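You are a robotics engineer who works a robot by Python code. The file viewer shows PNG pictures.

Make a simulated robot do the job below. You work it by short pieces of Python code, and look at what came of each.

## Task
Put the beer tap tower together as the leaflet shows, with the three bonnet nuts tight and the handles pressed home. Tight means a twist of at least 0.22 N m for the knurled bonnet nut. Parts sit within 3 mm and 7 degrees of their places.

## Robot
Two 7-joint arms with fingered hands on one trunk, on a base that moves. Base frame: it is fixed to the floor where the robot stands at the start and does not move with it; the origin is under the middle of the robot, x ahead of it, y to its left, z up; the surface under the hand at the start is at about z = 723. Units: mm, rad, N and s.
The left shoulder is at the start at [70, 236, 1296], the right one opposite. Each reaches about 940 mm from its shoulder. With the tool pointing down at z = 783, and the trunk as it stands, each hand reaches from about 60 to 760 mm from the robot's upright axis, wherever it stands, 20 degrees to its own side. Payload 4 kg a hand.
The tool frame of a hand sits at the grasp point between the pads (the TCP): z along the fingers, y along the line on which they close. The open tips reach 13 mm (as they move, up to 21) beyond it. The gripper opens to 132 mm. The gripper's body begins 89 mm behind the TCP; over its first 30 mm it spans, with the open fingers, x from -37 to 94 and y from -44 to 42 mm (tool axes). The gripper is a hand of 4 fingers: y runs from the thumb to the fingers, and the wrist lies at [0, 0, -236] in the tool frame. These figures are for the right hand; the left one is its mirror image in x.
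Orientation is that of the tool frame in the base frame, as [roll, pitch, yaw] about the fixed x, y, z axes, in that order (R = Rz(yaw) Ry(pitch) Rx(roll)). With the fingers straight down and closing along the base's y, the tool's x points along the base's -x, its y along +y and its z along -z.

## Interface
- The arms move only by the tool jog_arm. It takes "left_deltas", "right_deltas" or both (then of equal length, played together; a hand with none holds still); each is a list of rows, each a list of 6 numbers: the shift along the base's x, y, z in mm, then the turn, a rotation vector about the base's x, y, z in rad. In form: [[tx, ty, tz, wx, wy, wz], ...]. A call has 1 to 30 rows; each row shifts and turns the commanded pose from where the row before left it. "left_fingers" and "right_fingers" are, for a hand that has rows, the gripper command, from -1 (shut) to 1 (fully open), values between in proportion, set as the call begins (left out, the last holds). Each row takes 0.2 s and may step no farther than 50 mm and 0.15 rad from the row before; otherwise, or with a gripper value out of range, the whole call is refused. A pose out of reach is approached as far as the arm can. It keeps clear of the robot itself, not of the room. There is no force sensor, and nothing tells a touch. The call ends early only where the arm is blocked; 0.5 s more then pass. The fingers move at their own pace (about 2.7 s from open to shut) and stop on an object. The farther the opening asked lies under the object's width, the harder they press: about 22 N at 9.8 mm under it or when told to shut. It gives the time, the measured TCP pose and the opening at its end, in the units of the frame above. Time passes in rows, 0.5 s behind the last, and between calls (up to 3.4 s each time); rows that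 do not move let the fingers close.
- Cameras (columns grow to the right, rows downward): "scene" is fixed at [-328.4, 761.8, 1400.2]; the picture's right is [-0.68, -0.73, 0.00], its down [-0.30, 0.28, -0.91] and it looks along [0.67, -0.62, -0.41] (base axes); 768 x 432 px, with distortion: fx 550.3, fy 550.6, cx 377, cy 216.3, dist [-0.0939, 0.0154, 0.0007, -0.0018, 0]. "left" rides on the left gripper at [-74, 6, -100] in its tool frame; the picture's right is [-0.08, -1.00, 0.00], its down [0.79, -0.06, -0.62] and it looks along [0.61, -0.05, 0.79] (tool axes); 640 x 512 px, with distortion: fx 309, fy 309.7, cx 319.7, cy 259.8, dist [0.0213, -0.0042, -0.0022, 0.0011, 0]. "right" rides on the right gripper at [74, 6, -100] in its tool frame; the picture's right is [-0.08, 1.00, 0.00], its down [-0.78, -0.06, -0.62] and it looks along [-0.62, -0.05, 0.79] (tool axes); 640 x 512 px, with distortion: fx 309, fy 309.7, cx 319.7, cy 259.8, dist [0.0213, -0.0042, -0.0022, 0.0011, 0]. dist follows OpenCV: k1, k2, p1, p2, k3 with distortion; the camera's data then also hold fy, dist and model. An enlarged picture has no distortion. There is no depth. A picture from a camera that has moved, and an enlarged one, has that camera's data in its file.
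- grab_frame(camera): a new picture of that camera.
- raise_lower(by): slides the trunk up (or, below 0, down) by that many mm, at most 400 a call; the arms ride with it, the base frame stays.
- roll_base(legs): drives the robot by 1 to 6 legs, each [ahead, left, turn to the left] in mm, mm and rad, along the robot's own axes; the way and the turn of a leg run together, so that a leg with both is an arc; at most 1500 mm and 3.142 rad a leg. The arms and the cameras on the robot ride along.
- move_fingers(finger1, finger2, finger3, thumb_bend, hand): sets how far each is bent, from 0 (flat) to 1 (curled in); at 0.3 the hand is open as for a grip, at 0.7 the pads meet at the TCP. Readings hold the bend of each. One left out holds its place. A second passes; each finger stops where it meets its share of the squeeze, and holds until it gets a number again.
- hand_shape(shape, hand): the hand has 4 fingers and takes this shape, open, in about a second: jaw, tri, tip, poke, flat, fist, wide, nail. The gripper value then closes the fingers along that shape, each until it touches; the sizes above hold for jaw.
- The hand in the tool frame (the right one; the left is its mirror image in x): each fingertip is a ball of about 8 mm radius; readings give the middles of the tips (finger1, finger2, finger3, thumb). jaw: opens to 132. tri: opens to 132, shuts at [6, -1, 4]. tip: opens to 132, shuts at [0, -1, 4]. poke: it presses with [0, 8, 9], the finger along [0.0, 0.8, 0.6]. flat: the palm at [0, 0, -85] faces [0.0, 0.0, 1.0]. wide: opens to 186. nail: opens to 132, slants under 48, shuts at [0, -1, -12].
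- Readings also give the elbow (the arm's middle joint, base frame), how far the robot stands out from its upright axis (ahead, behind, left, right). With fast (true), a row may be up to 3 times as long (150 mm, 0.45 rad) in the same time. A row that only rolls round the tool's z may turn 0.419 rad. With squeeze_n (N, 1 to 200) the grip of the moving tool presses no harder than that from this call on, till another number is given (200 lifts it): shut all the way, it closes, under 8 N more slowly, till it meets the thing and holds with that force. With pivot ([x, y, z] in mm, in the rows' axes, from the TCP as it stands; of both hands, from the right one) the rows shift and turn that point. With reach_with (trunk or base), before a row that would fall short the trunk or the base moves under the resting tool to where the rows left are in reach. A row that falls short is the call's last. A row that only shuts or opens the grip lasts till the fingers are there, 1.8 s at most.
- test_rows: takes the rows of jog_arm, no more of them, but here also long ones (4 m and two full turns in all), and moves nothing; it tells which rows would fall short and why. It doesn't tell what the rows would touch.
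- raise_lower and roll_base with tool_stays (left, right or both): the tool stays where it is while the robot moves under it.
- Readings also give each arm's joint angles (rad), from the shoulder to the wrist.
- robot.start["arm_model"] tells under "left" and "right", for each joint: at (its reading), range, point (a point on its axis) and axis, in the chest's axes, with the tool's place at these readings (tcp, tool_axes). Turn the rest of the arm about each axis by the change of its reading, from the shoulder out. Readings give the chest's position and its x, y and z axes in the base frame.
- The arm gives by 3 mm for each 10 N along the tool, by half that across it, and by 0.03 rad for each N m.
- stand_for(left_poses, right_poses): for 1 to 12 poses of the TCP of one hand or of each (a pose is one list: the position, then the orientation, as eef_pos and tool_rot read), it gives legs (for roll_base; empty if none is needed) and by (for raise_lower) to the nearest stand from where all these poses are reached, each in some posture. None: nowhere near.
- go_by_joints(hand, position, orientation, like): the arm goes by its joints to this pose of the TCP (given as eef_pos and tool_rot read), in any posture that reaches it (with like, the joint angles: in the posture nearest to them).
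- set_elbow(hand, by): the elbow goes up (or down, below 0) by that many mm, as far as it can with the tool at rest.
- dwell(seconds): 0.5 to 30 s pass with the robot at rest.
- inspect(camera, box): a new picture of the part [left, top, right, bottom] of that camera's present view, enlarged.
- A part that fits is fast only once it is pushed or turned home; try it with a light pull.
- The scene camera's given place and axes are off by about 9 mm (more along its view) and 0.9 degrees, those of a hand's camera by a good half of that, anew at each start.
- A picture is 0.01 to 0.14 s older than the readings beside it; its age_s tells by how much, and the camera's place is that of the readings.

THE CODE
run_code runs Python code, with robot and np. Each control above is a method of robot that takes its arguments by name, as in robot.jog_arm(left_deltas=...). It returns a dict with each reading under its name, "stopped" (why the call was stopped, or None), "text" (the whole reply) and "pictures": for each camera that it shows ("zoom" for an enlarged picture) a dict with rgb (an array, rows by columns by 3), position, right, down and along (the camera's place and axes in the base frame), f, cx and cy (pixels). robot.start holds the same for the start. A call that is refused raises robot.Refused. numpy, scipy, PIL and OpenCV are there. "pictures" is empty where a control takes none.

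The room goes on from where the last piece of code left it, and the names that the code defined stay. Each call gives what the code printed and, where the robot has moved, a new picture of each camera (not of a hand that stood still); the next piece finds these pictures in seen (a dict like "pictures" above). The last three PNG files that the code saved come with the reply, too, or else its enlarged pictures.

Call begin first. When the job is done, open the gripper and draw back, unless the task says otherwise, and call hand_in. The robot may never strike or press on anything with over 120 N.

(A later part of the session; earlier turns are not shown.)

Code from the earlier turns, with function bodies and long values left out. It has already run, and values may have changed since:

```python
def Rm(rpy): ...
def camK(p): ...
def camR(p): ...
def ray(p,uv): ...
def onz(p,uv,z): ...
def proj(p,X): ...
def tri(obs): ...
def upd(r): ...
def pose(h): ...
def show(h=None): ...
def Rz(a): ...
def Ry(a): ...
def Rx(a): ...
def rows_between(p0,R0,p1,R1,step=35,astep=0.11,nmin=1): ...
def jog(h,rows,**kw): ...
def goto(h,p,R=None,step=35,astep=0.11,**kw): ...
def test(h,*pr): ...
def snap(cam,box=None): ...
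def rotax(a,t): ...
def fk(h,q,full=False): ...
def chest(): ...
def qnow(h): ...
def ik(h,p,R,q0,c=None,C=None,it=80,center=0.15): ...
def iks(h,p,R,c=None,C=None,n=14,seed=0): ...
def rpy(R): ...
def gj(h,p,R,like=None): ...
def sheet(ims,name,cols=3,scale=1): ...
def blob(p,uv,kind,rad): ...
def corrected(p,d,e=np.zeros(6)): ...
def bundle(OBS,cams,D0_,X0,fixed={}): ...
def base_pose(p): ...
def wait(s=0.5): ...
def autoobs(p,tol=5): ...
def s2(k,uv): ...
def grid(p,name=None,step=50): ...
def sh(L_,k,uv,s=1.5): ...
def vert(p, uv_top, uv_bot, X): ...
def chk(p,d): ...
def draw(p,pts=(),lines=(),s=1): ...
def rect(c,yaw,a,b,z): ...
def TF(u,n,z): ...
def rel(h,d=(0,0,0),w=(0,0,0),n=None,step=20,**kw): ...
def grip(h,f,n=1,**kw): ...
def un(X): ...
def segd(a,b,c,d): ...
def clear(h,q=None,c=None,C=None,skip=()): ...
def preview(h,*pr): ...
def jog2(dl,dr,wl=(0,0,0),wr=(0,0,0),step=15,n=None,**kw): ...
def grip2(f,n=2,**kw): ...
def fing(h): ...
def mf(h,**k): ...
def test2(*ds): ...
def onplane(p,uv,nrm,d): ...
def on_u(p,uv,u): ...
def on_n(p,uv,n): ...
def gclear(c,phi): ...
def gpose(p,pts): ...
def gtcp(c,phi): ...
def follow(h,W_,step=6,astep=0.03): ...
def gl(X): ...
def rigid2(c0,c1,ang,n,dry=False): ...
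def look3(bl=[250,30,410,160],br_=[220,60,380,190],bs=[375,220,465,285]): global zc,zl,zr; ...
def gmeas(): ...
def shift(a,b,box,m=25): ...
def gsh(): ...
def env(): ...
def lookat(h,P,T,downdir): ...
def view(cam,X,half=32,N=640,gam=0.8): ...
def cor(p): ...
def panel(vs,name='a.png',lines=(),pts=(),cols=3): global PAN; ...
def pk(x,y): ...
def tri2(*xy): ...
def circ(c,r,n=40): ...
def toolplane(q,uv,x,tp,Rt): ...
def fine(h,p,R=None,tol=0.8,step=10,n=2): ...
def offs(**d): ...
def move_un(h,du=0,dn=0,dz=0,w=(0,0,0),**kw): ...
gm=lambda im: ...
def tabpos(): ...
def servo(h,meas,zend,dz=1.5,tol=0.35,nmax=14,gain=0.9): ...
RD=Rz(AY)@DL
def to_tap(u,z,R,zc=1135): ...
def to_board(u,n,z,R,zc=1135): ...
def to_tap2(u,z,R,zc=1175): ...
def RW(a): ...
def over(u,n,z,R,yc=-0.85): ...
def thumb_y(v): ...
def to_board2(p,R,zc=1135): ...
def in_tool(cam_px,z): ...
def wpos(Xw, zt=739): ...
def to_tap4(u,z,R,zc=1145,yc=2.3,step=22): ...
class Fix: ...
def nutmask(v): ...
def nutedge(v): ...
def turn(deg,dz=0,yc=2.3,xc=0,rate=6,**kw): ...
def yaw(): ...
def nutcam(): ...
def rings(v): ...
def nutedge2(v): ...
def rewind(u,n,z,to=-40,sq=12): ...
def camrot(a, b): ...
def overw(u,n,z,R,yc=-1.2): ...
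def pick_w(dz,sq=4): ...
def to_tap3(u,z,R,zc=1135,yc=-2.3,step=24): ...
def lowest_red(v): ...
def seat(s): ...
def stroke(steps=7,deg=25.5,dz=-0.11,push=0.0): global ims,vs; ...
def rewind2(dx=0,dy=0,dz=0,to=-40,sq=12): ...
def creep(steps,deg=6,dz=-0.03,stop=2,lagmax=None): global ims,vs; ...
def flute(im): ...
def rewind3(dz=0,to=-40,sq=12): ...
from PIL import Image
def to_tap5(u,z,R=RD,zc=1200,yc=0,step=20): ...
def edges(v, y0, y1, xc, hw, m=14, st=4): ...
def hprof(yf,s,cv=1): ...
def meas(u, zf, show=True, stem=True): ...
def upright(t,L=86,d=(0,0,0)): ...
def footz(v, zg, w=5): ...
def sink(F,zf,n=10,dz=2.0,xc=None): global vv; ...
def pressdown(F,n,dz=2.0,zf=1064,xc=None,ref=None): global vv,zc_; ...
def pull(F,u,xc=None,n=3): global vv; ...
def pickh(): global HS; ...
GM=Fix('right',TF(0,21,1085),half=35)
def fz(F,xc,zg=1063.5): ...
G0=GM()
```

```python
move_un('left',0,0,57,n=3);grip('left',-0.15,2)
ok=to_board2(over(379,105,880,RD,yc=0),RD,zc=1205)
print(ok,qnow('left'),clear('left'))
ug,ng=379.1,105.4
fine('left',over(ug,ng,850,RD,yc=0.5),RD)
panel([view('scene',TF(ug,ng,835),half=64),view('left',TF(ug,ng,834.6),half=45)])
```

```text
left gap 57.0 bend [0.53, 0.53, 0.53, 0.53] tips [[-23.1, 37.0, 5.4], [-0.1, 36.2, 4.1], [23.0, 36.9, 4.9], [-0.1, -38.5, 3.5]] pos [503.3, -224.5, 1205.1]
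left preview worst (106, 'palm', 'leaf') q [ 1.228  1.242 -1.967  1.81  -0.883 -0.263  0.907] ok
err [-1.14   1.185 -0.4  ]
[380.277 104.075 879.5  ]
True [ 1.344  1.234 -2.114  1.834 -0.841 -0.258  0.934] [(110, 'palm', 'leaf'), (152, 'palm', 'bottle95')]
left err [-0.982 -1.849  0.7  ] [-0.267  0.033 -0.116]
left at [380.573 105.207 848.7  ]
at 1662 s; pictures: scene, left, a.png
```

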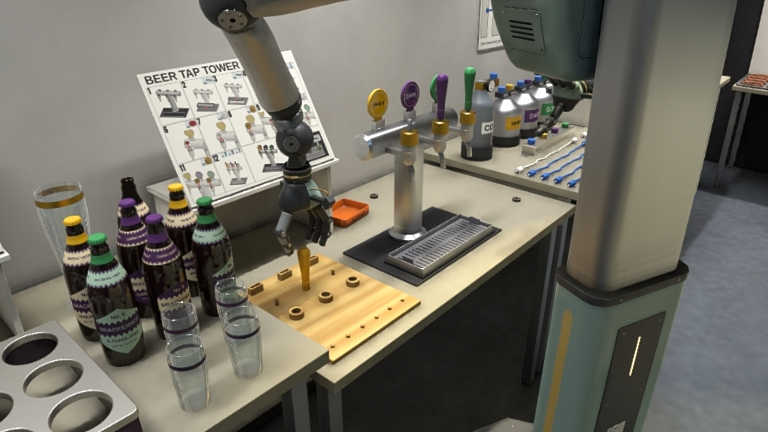

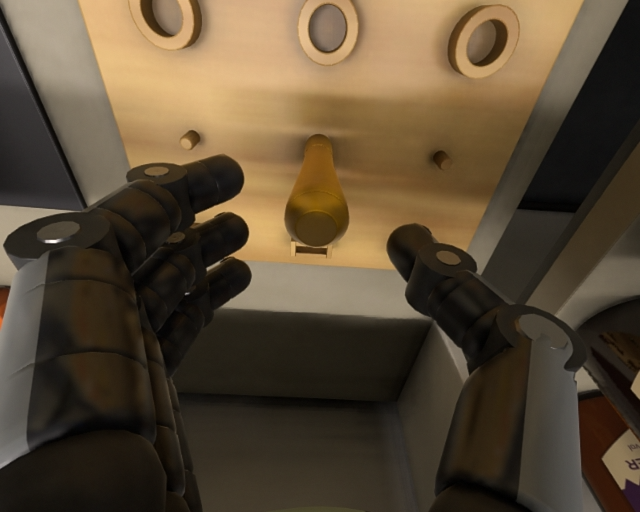

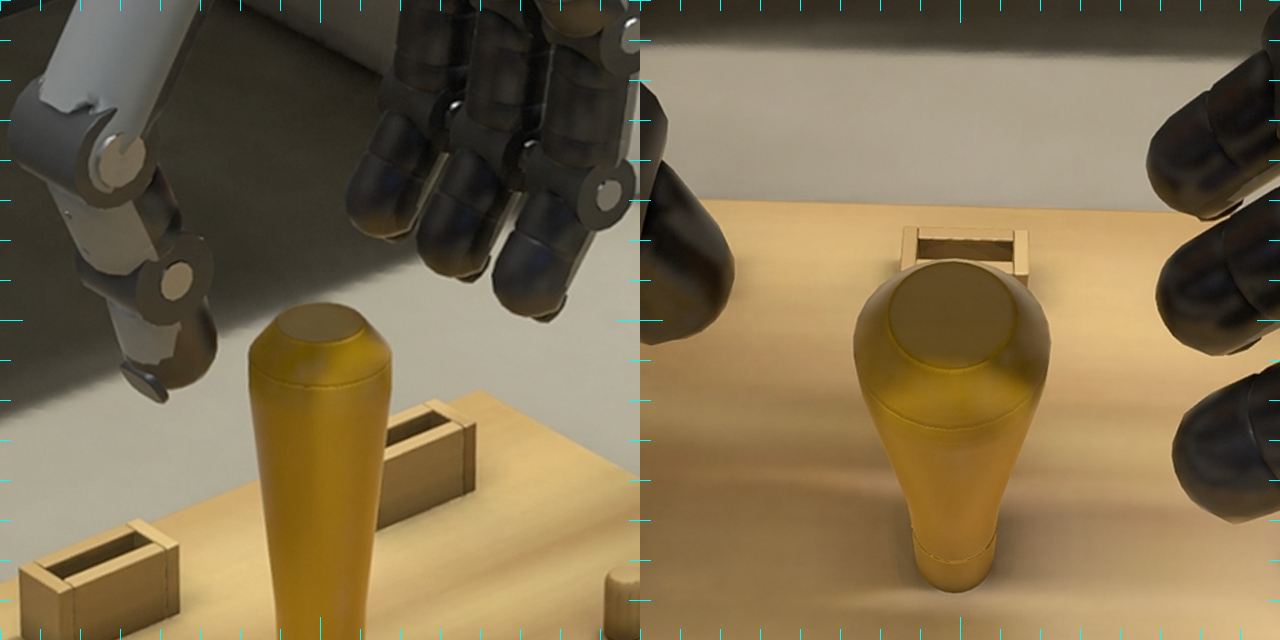

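```python
fine('left',over(ug+0.3,ng,818,RD,yc=0.5),RD,step=8)
panel([view('scene',TF(ug,ng,800),half=64),view('left',TF(ug,ng,820),half=45)])
```

```text
left err [-0.455  0.252  0.3  ] [ 0.096 -0.049 -0.173]
left at [380.628 104.61  818.5  ]
at 1664 s; pictures: scene, left, a.png
```

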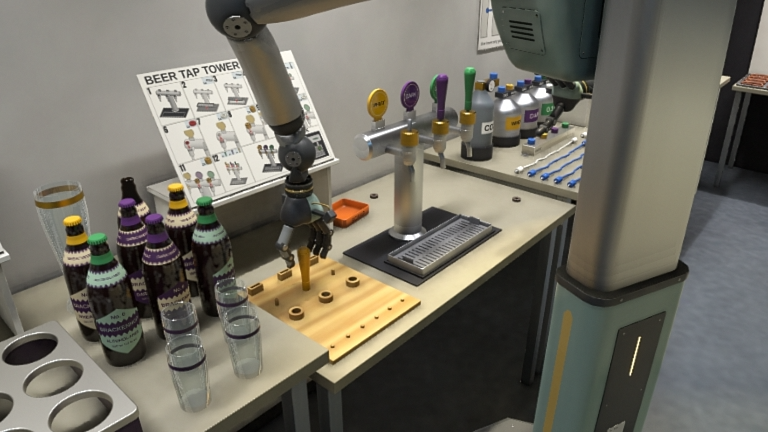

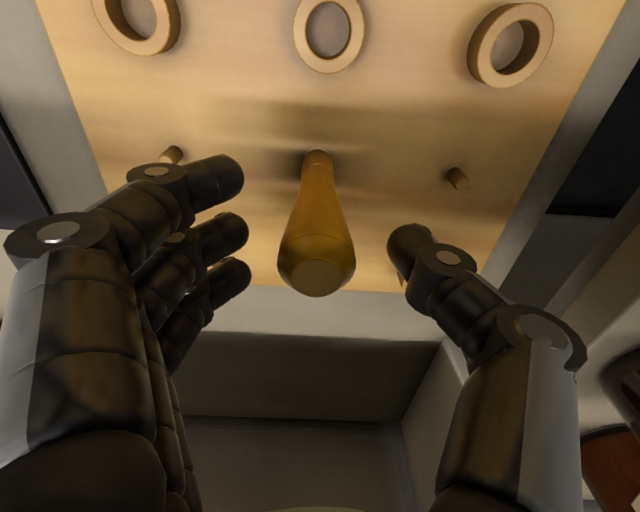

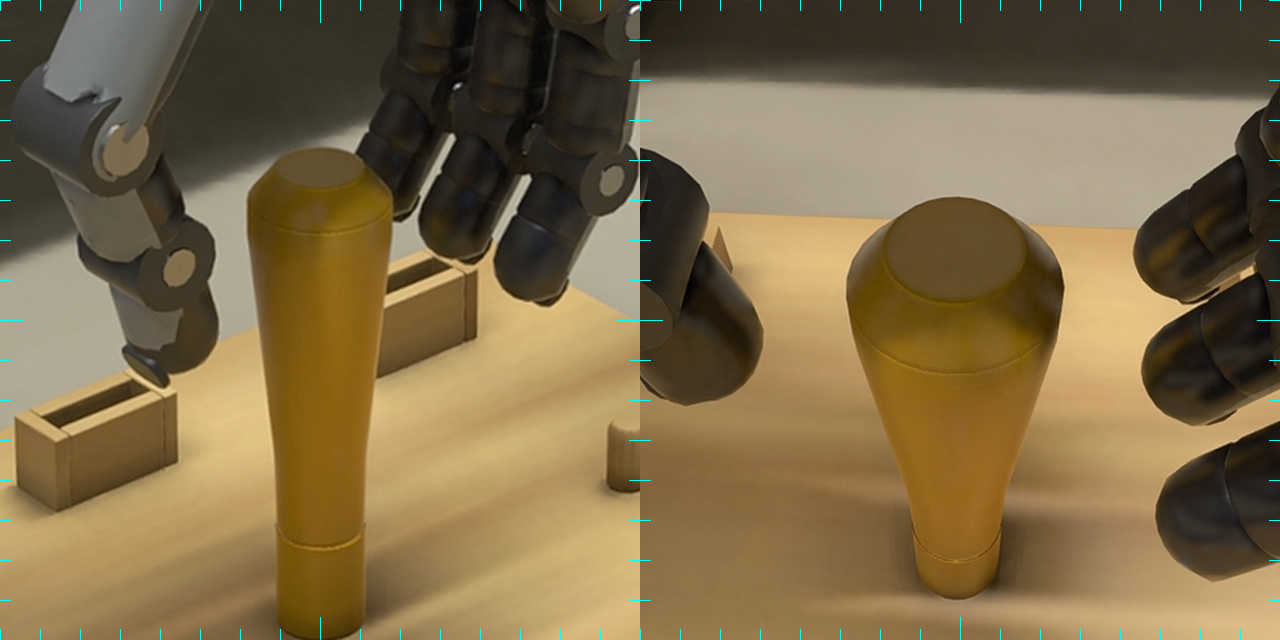

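```python
pickh()
```

```text
left gap 36.5 bend [0.59, 0.59, 0.59, 0.59] tips [[-23.1, 26.0, 5.2], [-0.5, 25.9, 4.8], [23.0, 26.0, 5.1], [0.1, -27.7, 3.9]] pos [551.8, 162.1, 818.5]
left gap 16.7 bend [0.72, 0.62, 0.72, 0.62] tips [[-23.2, 4.4, 4.6], [0.5, 20.0, 4.2], [22.7, 5.3, 3.9], [0.2, -20.6, 2.8]] pos [551.8, 161.9, 818.4]
left gap 14.8 bend [0.74, 0.61, 0.74, 0.63] tips [[-22.8, -0.3, 1.7], [0.4, 21.4, 5.9], [23.4, -0.1, 2.7], [-0.3, -18.8, 2.1]] pos [551.8, 161.8, 818.4]
left jaw gap 11.7 bend [0.74, 0.61, 0.74, 0.64] tips [[-22.6, -1.7, 1.8], [0.4, 21.4, 5.9], [22.9, -1.8, 2.9], [0.2, -18.9, 3.1]]
[377.859 104.15  848.   ]
at 1672 s; pictures: scene, left, a.png
```

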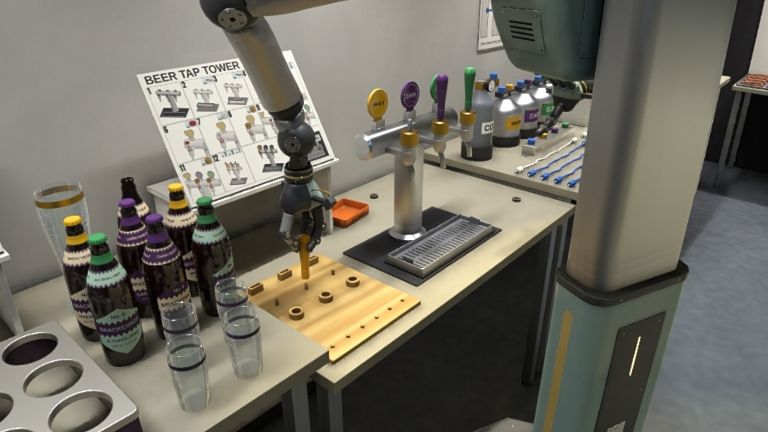

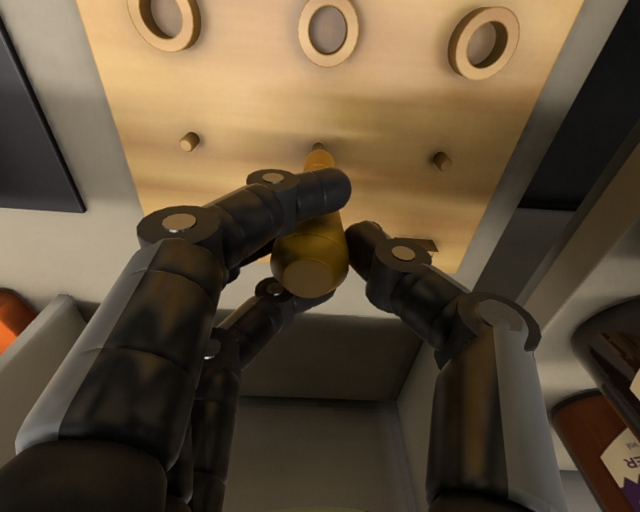

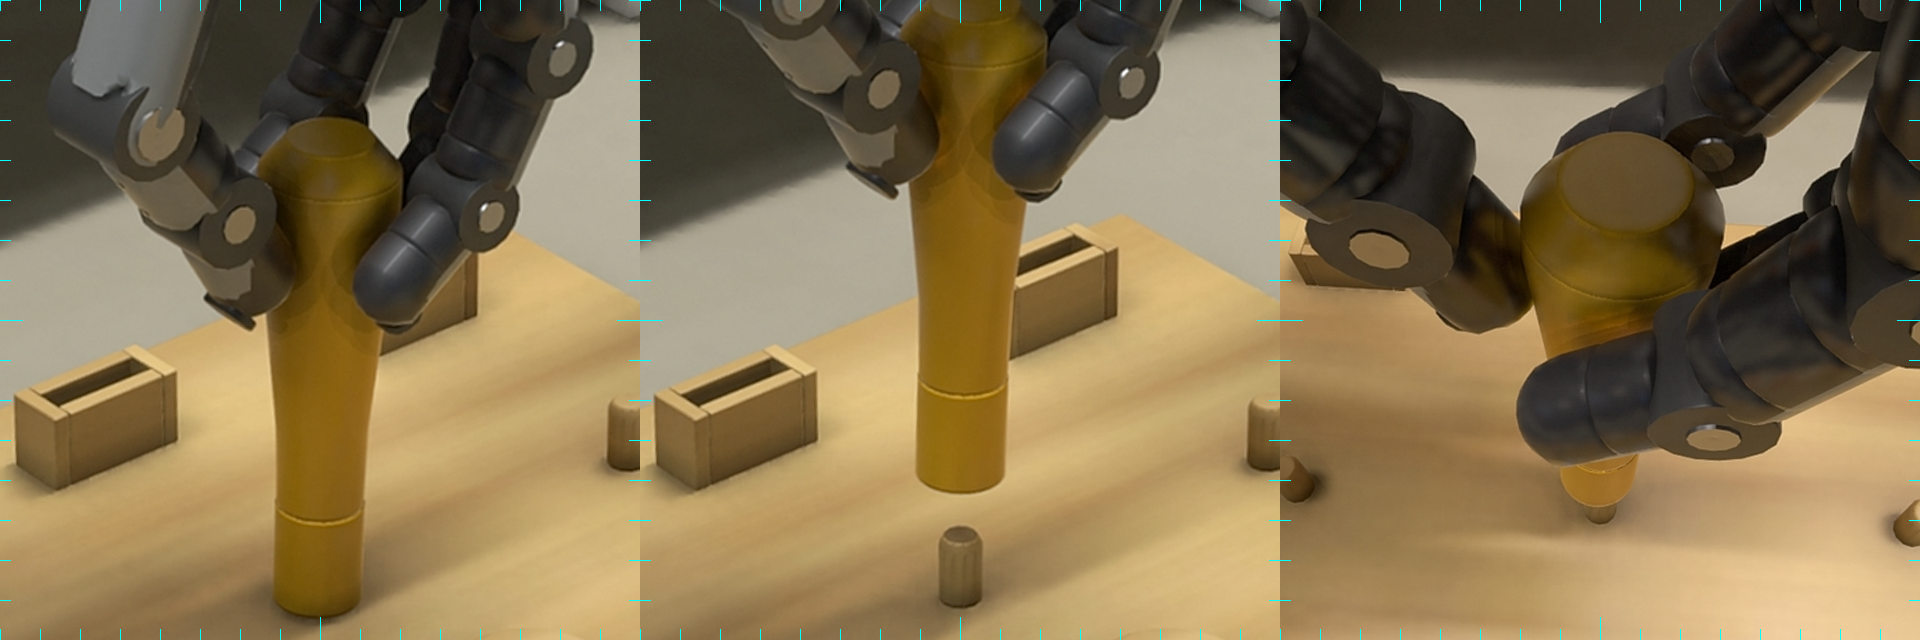

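```python
to_tap5(120,1190)
t,o=meas(120,1104)
```

```text
left preview worst (104, 'palm', 'leaf') q [ 2.232  0.585 -2.083  2.284 -1.13   0.334  2.043] ok
err [2.338 3.268 0.7  ]
left jaw gap 10.4 bend [0.75, 0.62, 0.75, 0.65] tips [[-22.7, -2.8, 1.3], [-0.6, 21.9, 5.7], [22.0, -3.3, 2.2], [0.2, -18.9, 3.1]]
[ 123.13    22.636 1191.2  ] [ 2.264  0.599 -2.115  2.304 -1.107  0.34   2.046]
right tilt -0.24 foot 336.7 (81/81 dw -1.9) stem 318.9 (31/32 dw -0.7)
scene tilt 0.10 foot 298.7 (41/81 dw 2.8) stem 320.5 (26/32 dw -1.3)
lean u,n [-0.117  0.213] foot off u,n [0.765 3.742] tcp [ 123.13    22.636 1191.2  ]
at 1680 s; pictures: scene, left, a.png
```

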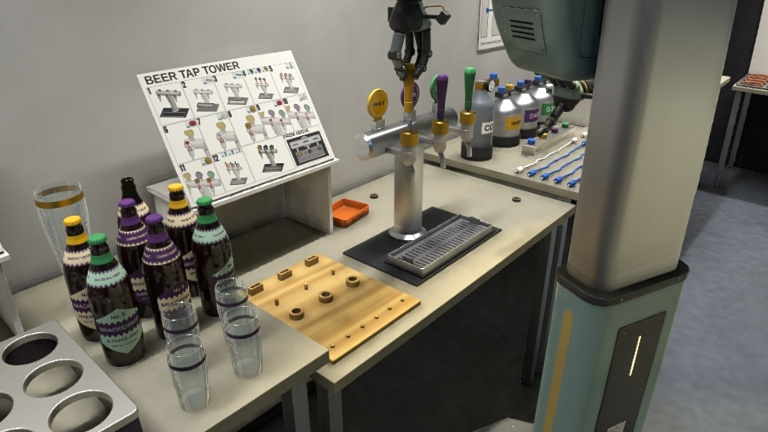

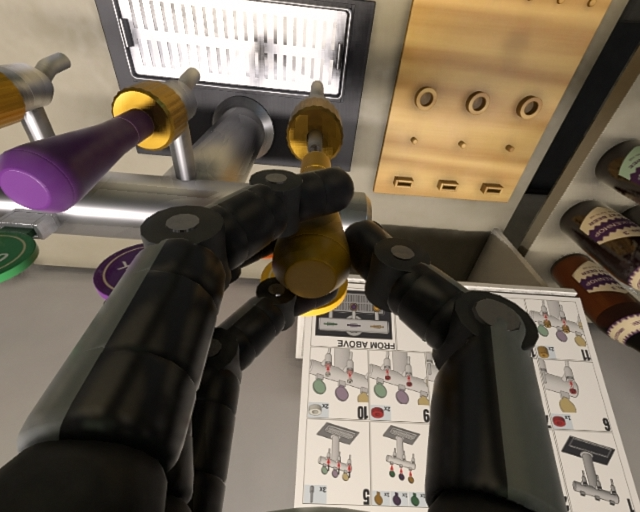

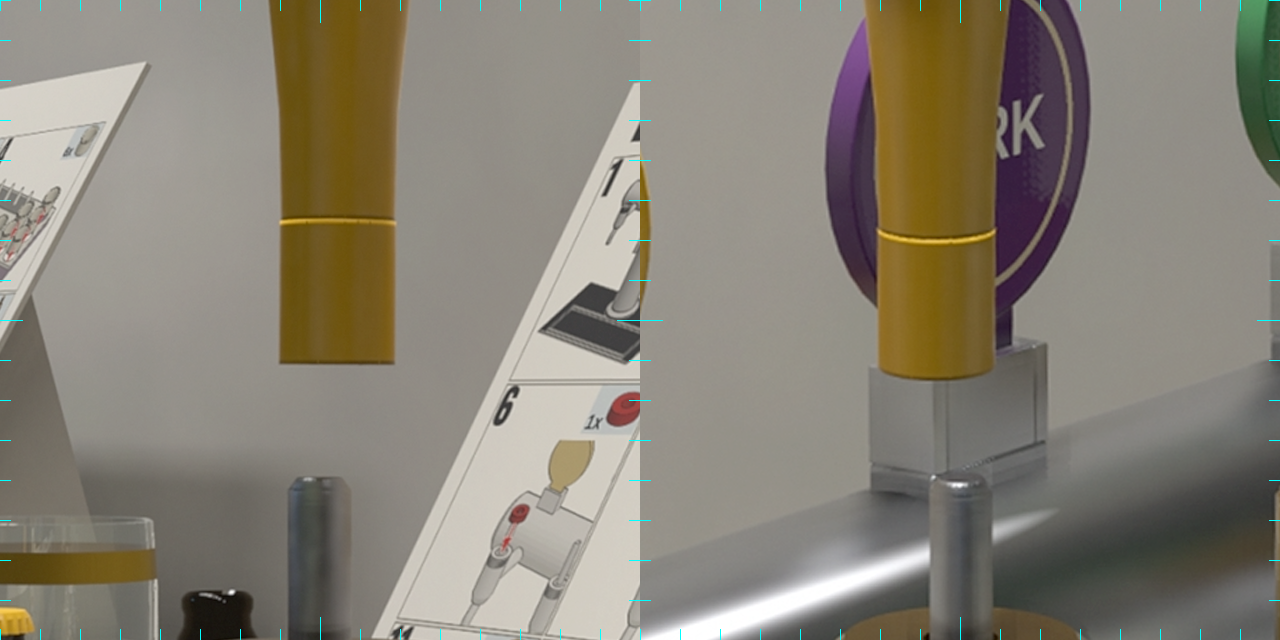

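```python
move_un('left',-1.0,-3.9,-13.5,n=3);wait()
t,o=meas(120,1090.3,show=False,stem=False)
if np.linalg.norm(o)>0.5: move_un('left',-o[0]*0.9,-o[1]*0.9,-1.0,n=2);wait()
t,o=meas(120,1089.3,stem=False)
```

```text
right tilt -0.35 foot 314.3 (87/87 dw -1.2) stem 318.9 (0/0 dw 0.0)
scene tilt -0.05 foot 323.2 (24/87 dw 6.3) stem 320.5 (0/0 dw 0.0)
lean u,n [-0.336  0.202] foot off u,n [ 0.209 -0.708] tcp [ 120.757   19.    1177.6  ]
right tilt -0.31 foot 319.0 (87/87 dw -0.6) stem 318.9 (0/0 dw 0.0)
scene tilt -0.45 foot 324.9 (25/87 dw 5.7) stem 320.5 (0/0 dw 0.0)
lean u,n [-0.659 -0.041] foot off u,n [-0.641 -0.363] tcp [ 120.804   18.502 1176.2  ]
at 1683 s; pictures: scene, left, a.png
```

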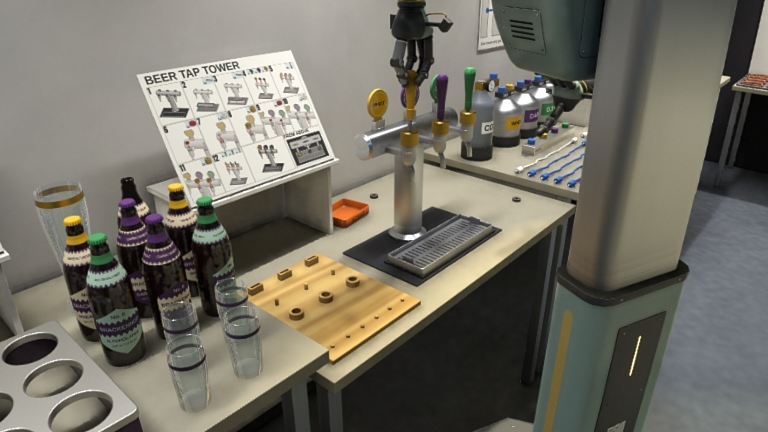

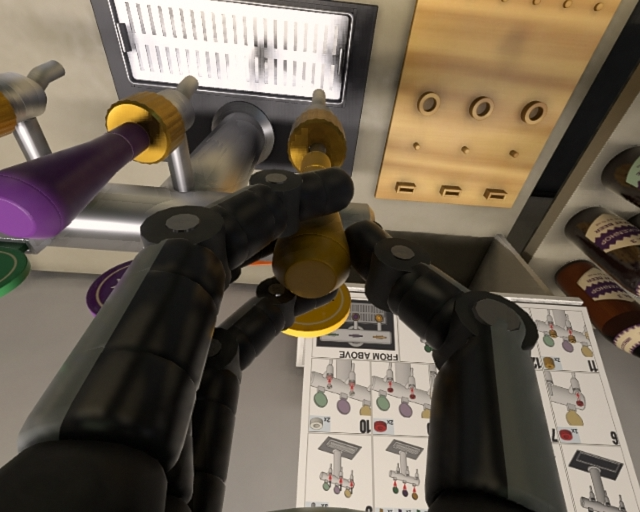

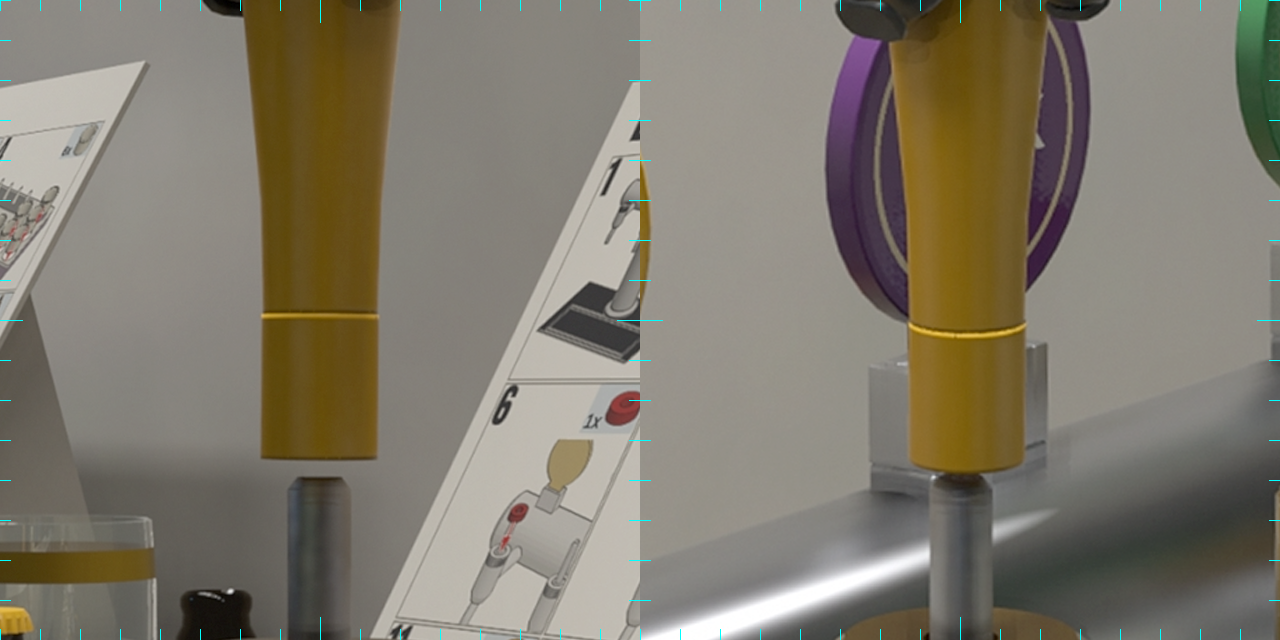

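```python
move_un('left',0.7,0.4,0,n=1);wait()
t,o=meas(120,1089,show=False,stem=False)
if np.linalg.norm(o)<0.9:
    GL=Fix('right',TF(120,21,1085),half=35)
    zf=sink(GL,1088.3,n=13,xc=319)
    panel([vv[0],vv[-1],view('scene',TF(120,21,1110),half=64)])
```

```text
right tilt -0.31 foot 321.5 (87/87 dw -0.8) stem 318.9 (0/0 dw 0.0)
scene tilt -0.29 foot 320.1 (29/87 dw 4.7) stem 320.5 (0/0 dw 0.0)
lean u,n [-0.511  0.047] foot off u,n [-0.281  0.304] tcp [ 120.602   19.588 1176.5  ]
[1088.78, (1086.0, np.float64(1173.4)), (1083.79, np.float64(1172.2)), (1082.07, np.float64(1170.5)), (1080.31, np.float64(1169.3)), (1077.7, np.float64(1166.8)), (1075.2, np.float64(1162.7)), (1073.67, np.float64(1162.0)), (1071.89, np.float64(1160.4)), (1070.07, np.float64(1158.5)), (1068.28, np.float64(1156.9)), (1065.91, np.float64(1154.2)), (1064.06, np.float64(1152.5)), (1062.35, np.float64(1150.9))]
left jaw gap 10.4 bend [0.75, 0.62, 0.75, 0.65] tips [[-22.7, -2.8, 1.3], [-0.6, 21.9, 5.7], [22.0, -3.3, 2.2], [0.2, -18.9, 3.1]]
at 1692 s; pictures: scene, left, a.png
```

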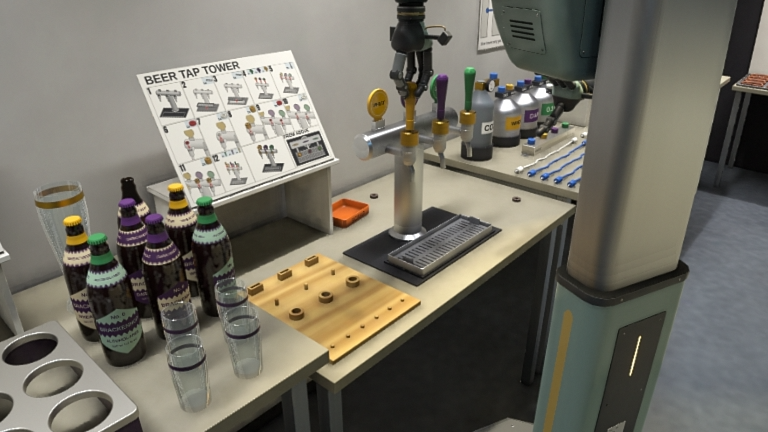

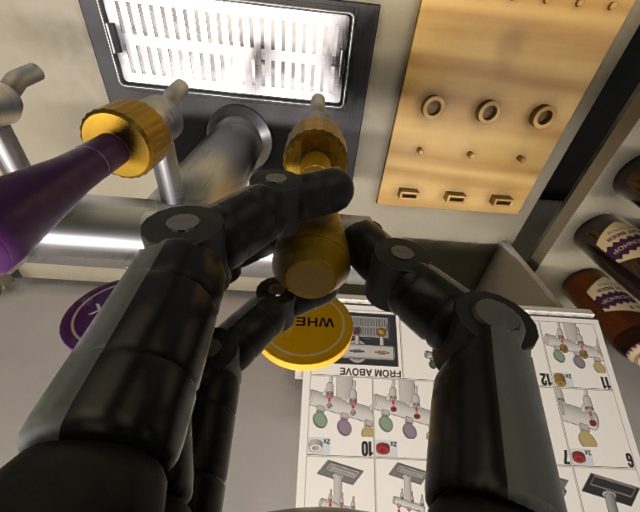

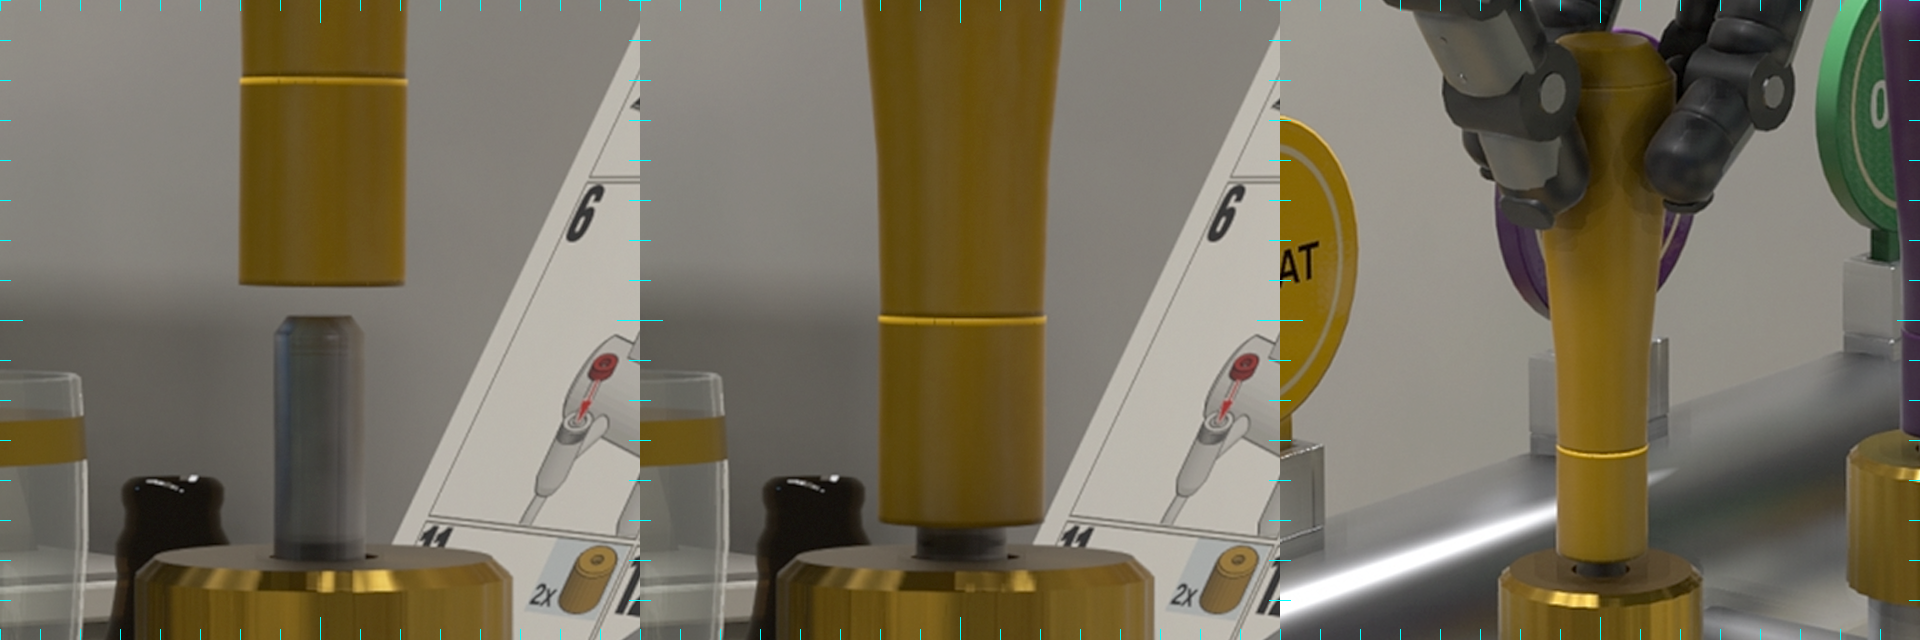

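```python
grip('left',-0.3,4);grip('left',0.1,3)
print(fz(GL,319,1062.5))
fine('left',TF(121,20,1145),RD)
fine('left',TF(121,20,1088),RD,step=10)
zc_=pose('left')[0][2];G0=GL()
pressdown(GL,int(round((zc_-1069)/2)),ref=G0,xc=319,zf=1063)
panel([view('right',TF(120,21,1140),half=70),G0,vv[-1]])
move_un('left',0,0,22,n=6);wait();print('released',fz(GL,319,1062.5))
```

```text
left gap 45.9 bend [0.56, 0.56, 0.56, 0.56] tips [[-23.3, 29.9, 4.6], [-0.4, 32.0, 4.6], [23.2, 31.2, 4.5], [-0.1, -32.3, 3.7]] pos [490.3, -105.0, 1151.0]
left gap 72.0 bend [0.48, 0.48, 0.48, 0.48] tips [[-23.4, 44.8, 5.2], [-0.3, 44.4, 5.1], [23.3, 43.6, 5.2], [0.1, -45.2, 4.4]] pos [490.3, -105.0, 1151.0]
1062.43
left err [ 0.826  2.065 -1.1  ] [-0.262 -0.024 -0.059]
left at [ 120.982   19.824 1145.4  ]
left err [-0.074 -1.035 -1.2  ] [ 0.21  -0.038 -0.173]
left at [ 121.007   20.63  1087.3  ]
cmd 1085.3 tcp 1085.8 give 0.5 foot 1062.45 nut dx -0.16 dz 0.06
cmd 1083.3 tcp 1084.1 give 0.8 foot 1062.45 nut dx -0.01 dz 0.02
cmd 1081.3 tcp 1082.7 give 1.4 foot 1062.43 nut dx 0.09 dz 0.00
cmd 1079.3 tcp 1079.8 give 0.5 foot 1063.06 nut dx -0.09 dz 0.05
cmd 1077.3 tcp 1078.3 give 1.0 foot 1063.25 nut dx 0.12 dz -0.04
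cmd 1075.3 tcp 1078.0 give 2.7 foot 1063.10 nut dx 0.21 dz 0.01
cmd 1073.3 tcp 1078.2 give 4.9 foot 1059.97 nut dx 0.38 dz -0.08
cmd 1071.3 tcp 1077.8 give 6.5 foot 1063.29 nut dx 0.72 dz -0.10
cmd 1069.3 tcp 1077.5 give 8.2 foot 1059.80 nut dx 0.57 dz -0.07
released 1062.85
at 1708 s; pictures: scene, left, a.png
```

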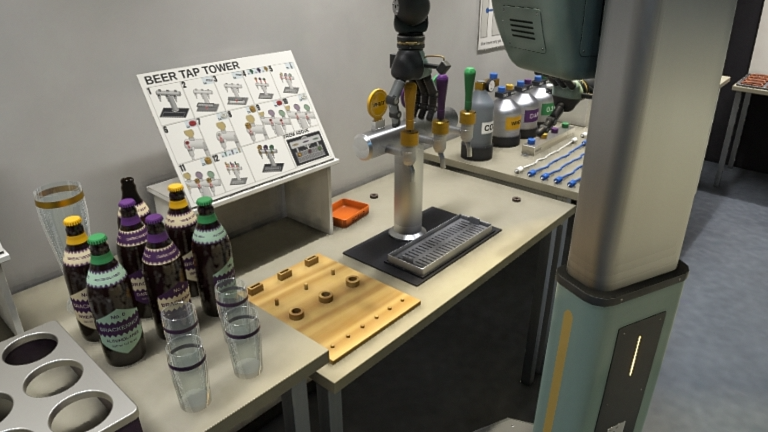

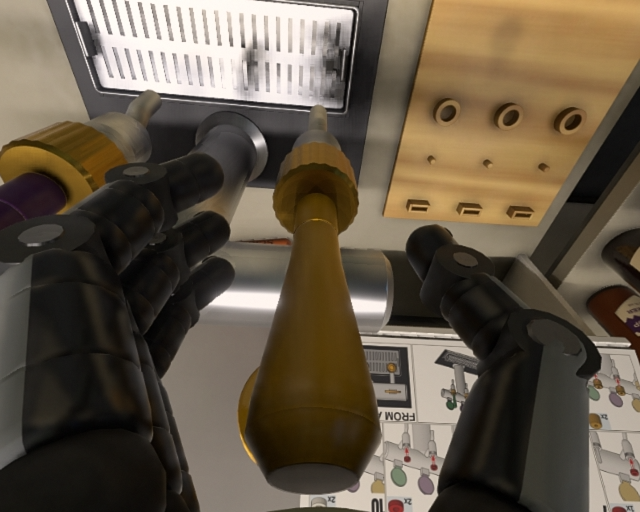

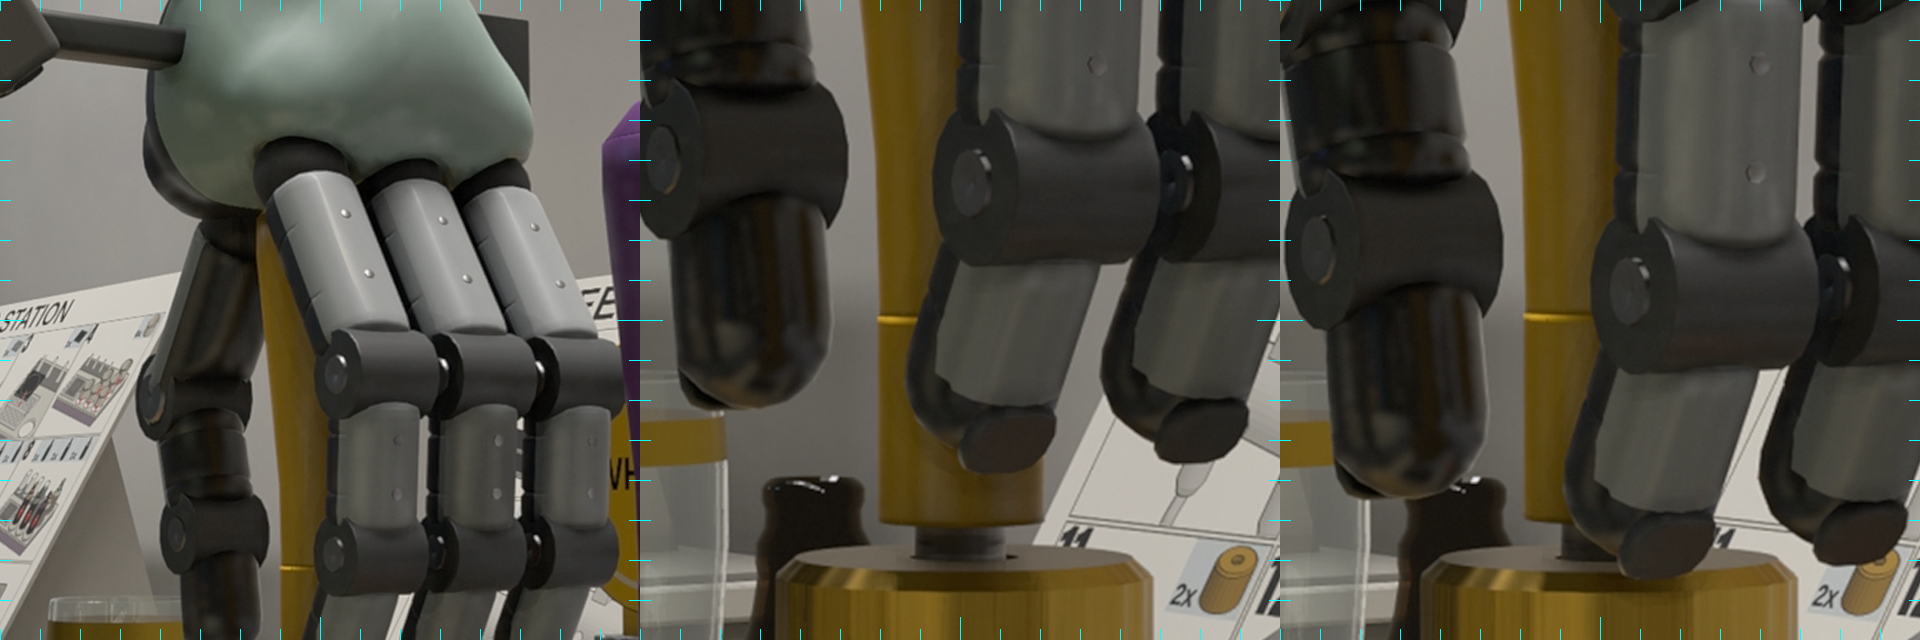

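```python
pull(GL,120,xc=319,n=4)
panel([vv[0],vv[-2],vv[-1]])
```

```text
left err [ 1.747 -0.58  -3.4  ] [ 0.153 -0.043 -0.173]
left at [ 121.259   21.155 1148.6  ]
left gap 38.1 bend [0.59, 0.58, 0.59, 0.59] tips [[-23.1, 26.9, 4.8], [-0.1, 26.6, 5.2], [22.3, 26.3, 5.2], [0.2, -28.8, 4.5]] pos [492.6, -103.9, 1148.6]
left gap 13.5 bend [0.72, 0.61, 0.72, 0.64] tips [[-22.8, 2.8, 3.1], [-0.2, 22.9, 5.9], [23.2, 2.4, 2.9], [-0.3, -17.4, 2.1]] pos [491.9, -104.0, 1148.8]
[(0.0, 1148.8, 1062.86), (1.5, 1149.0, 1063.17), (3.0, 1149.3, 1063.09), (4.5, 1151.4, 1063.19), (6.0, 1153.7, 1063.18)]
left jaw gap 12.6 bend [0.72, 0.61, 0.72, 0.65] tips [[-22.8, 2.8, 3.1], [-0.2, 22.9, 5.9], [23.2, 2.4, 2.9], [-0.8, -17.4, 2.2]]
left gap 46.4 bend [0.56, 0.55, 0.56, 0.56] tips [[-22.8, 30.2, 5.1], [0.0, 32.6, 5.1], [23.3, 31.5, 4.8], [0.6, -33.2, 4.3]] pos [491.1, -103.1, 1148.9]
left gap 64.8 bend [0.5, 0.5, 0.5, 0.5] tips [[-22.1, 41.7, 5.4], [0.3, 40.5, 5.3], [22.8, 40.2, 5.3], [-0.1, -41.9, 3.8]] pos [491.1, -103.1, 1148.9]
after 1062.96
at 1722 s; pictures: scene, left, a.png
```

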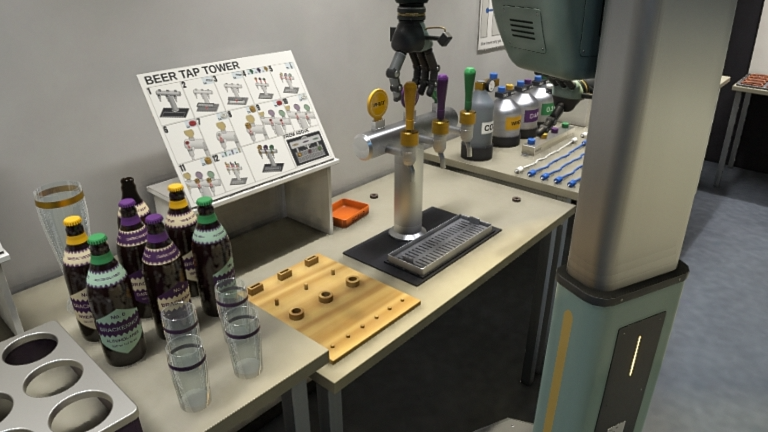

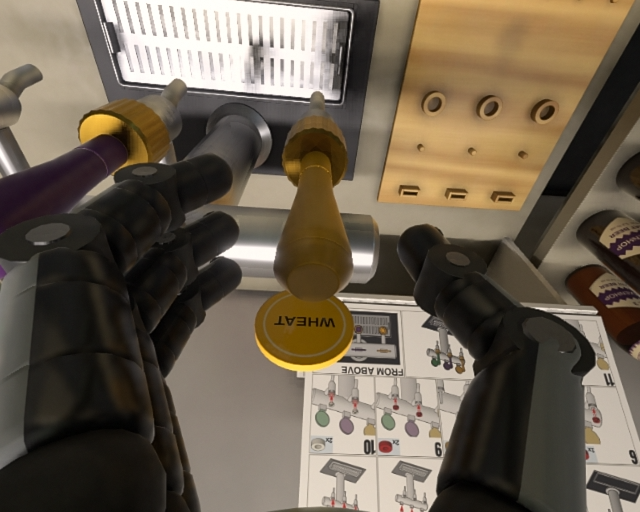

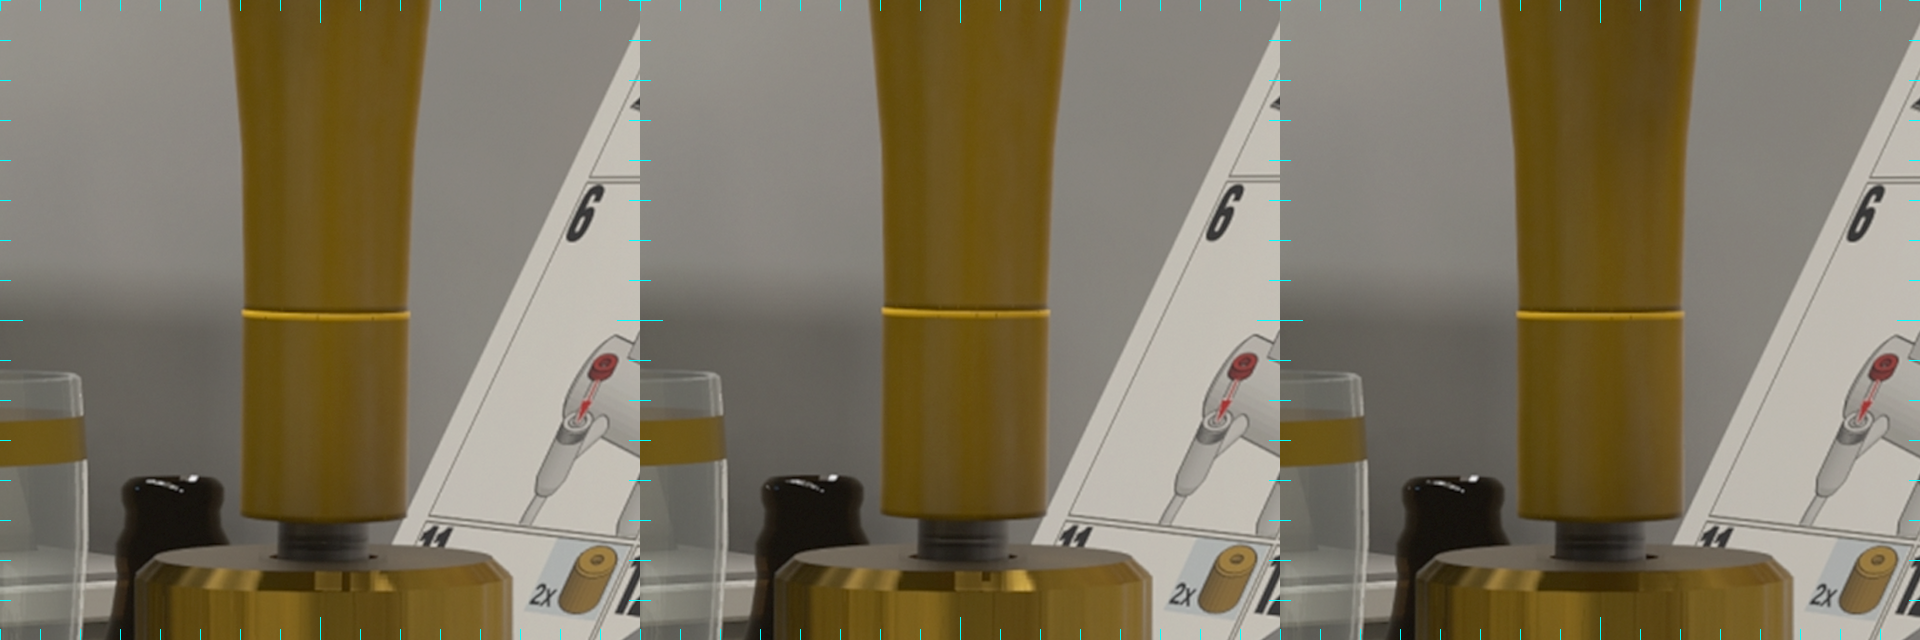

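```python
move_un('left',0,0,62,n=3);wait()
w=[(TF(230,35,1210),RD)]
if preview('left',*w): follow('left',w,step=25)
wait()
p=snap('left');Image.fromarray(p['rgb']).save('c.png')
a=snap('scene',[335,55,505,185])['rgb'];b=snap('scene',[335,190,515,295])['rgb'];c=snap('scene',[255,140,290,175])['rgb']
sheet([a,b,c],'b.png',2)
panel([view('right',TF(u,21,1085),half=95) for u in (120,0,-120)])
```

```text
left preview worst (153, 'palm', 'badgeL') q [ 2.405  0.948 -2.19   2.431 -1.285  0.366  1.799] ok
err [-1.784 -0.257  0.7  ]
at 1726 s; pictures: scene, left, c.png, b.png, a.png
```

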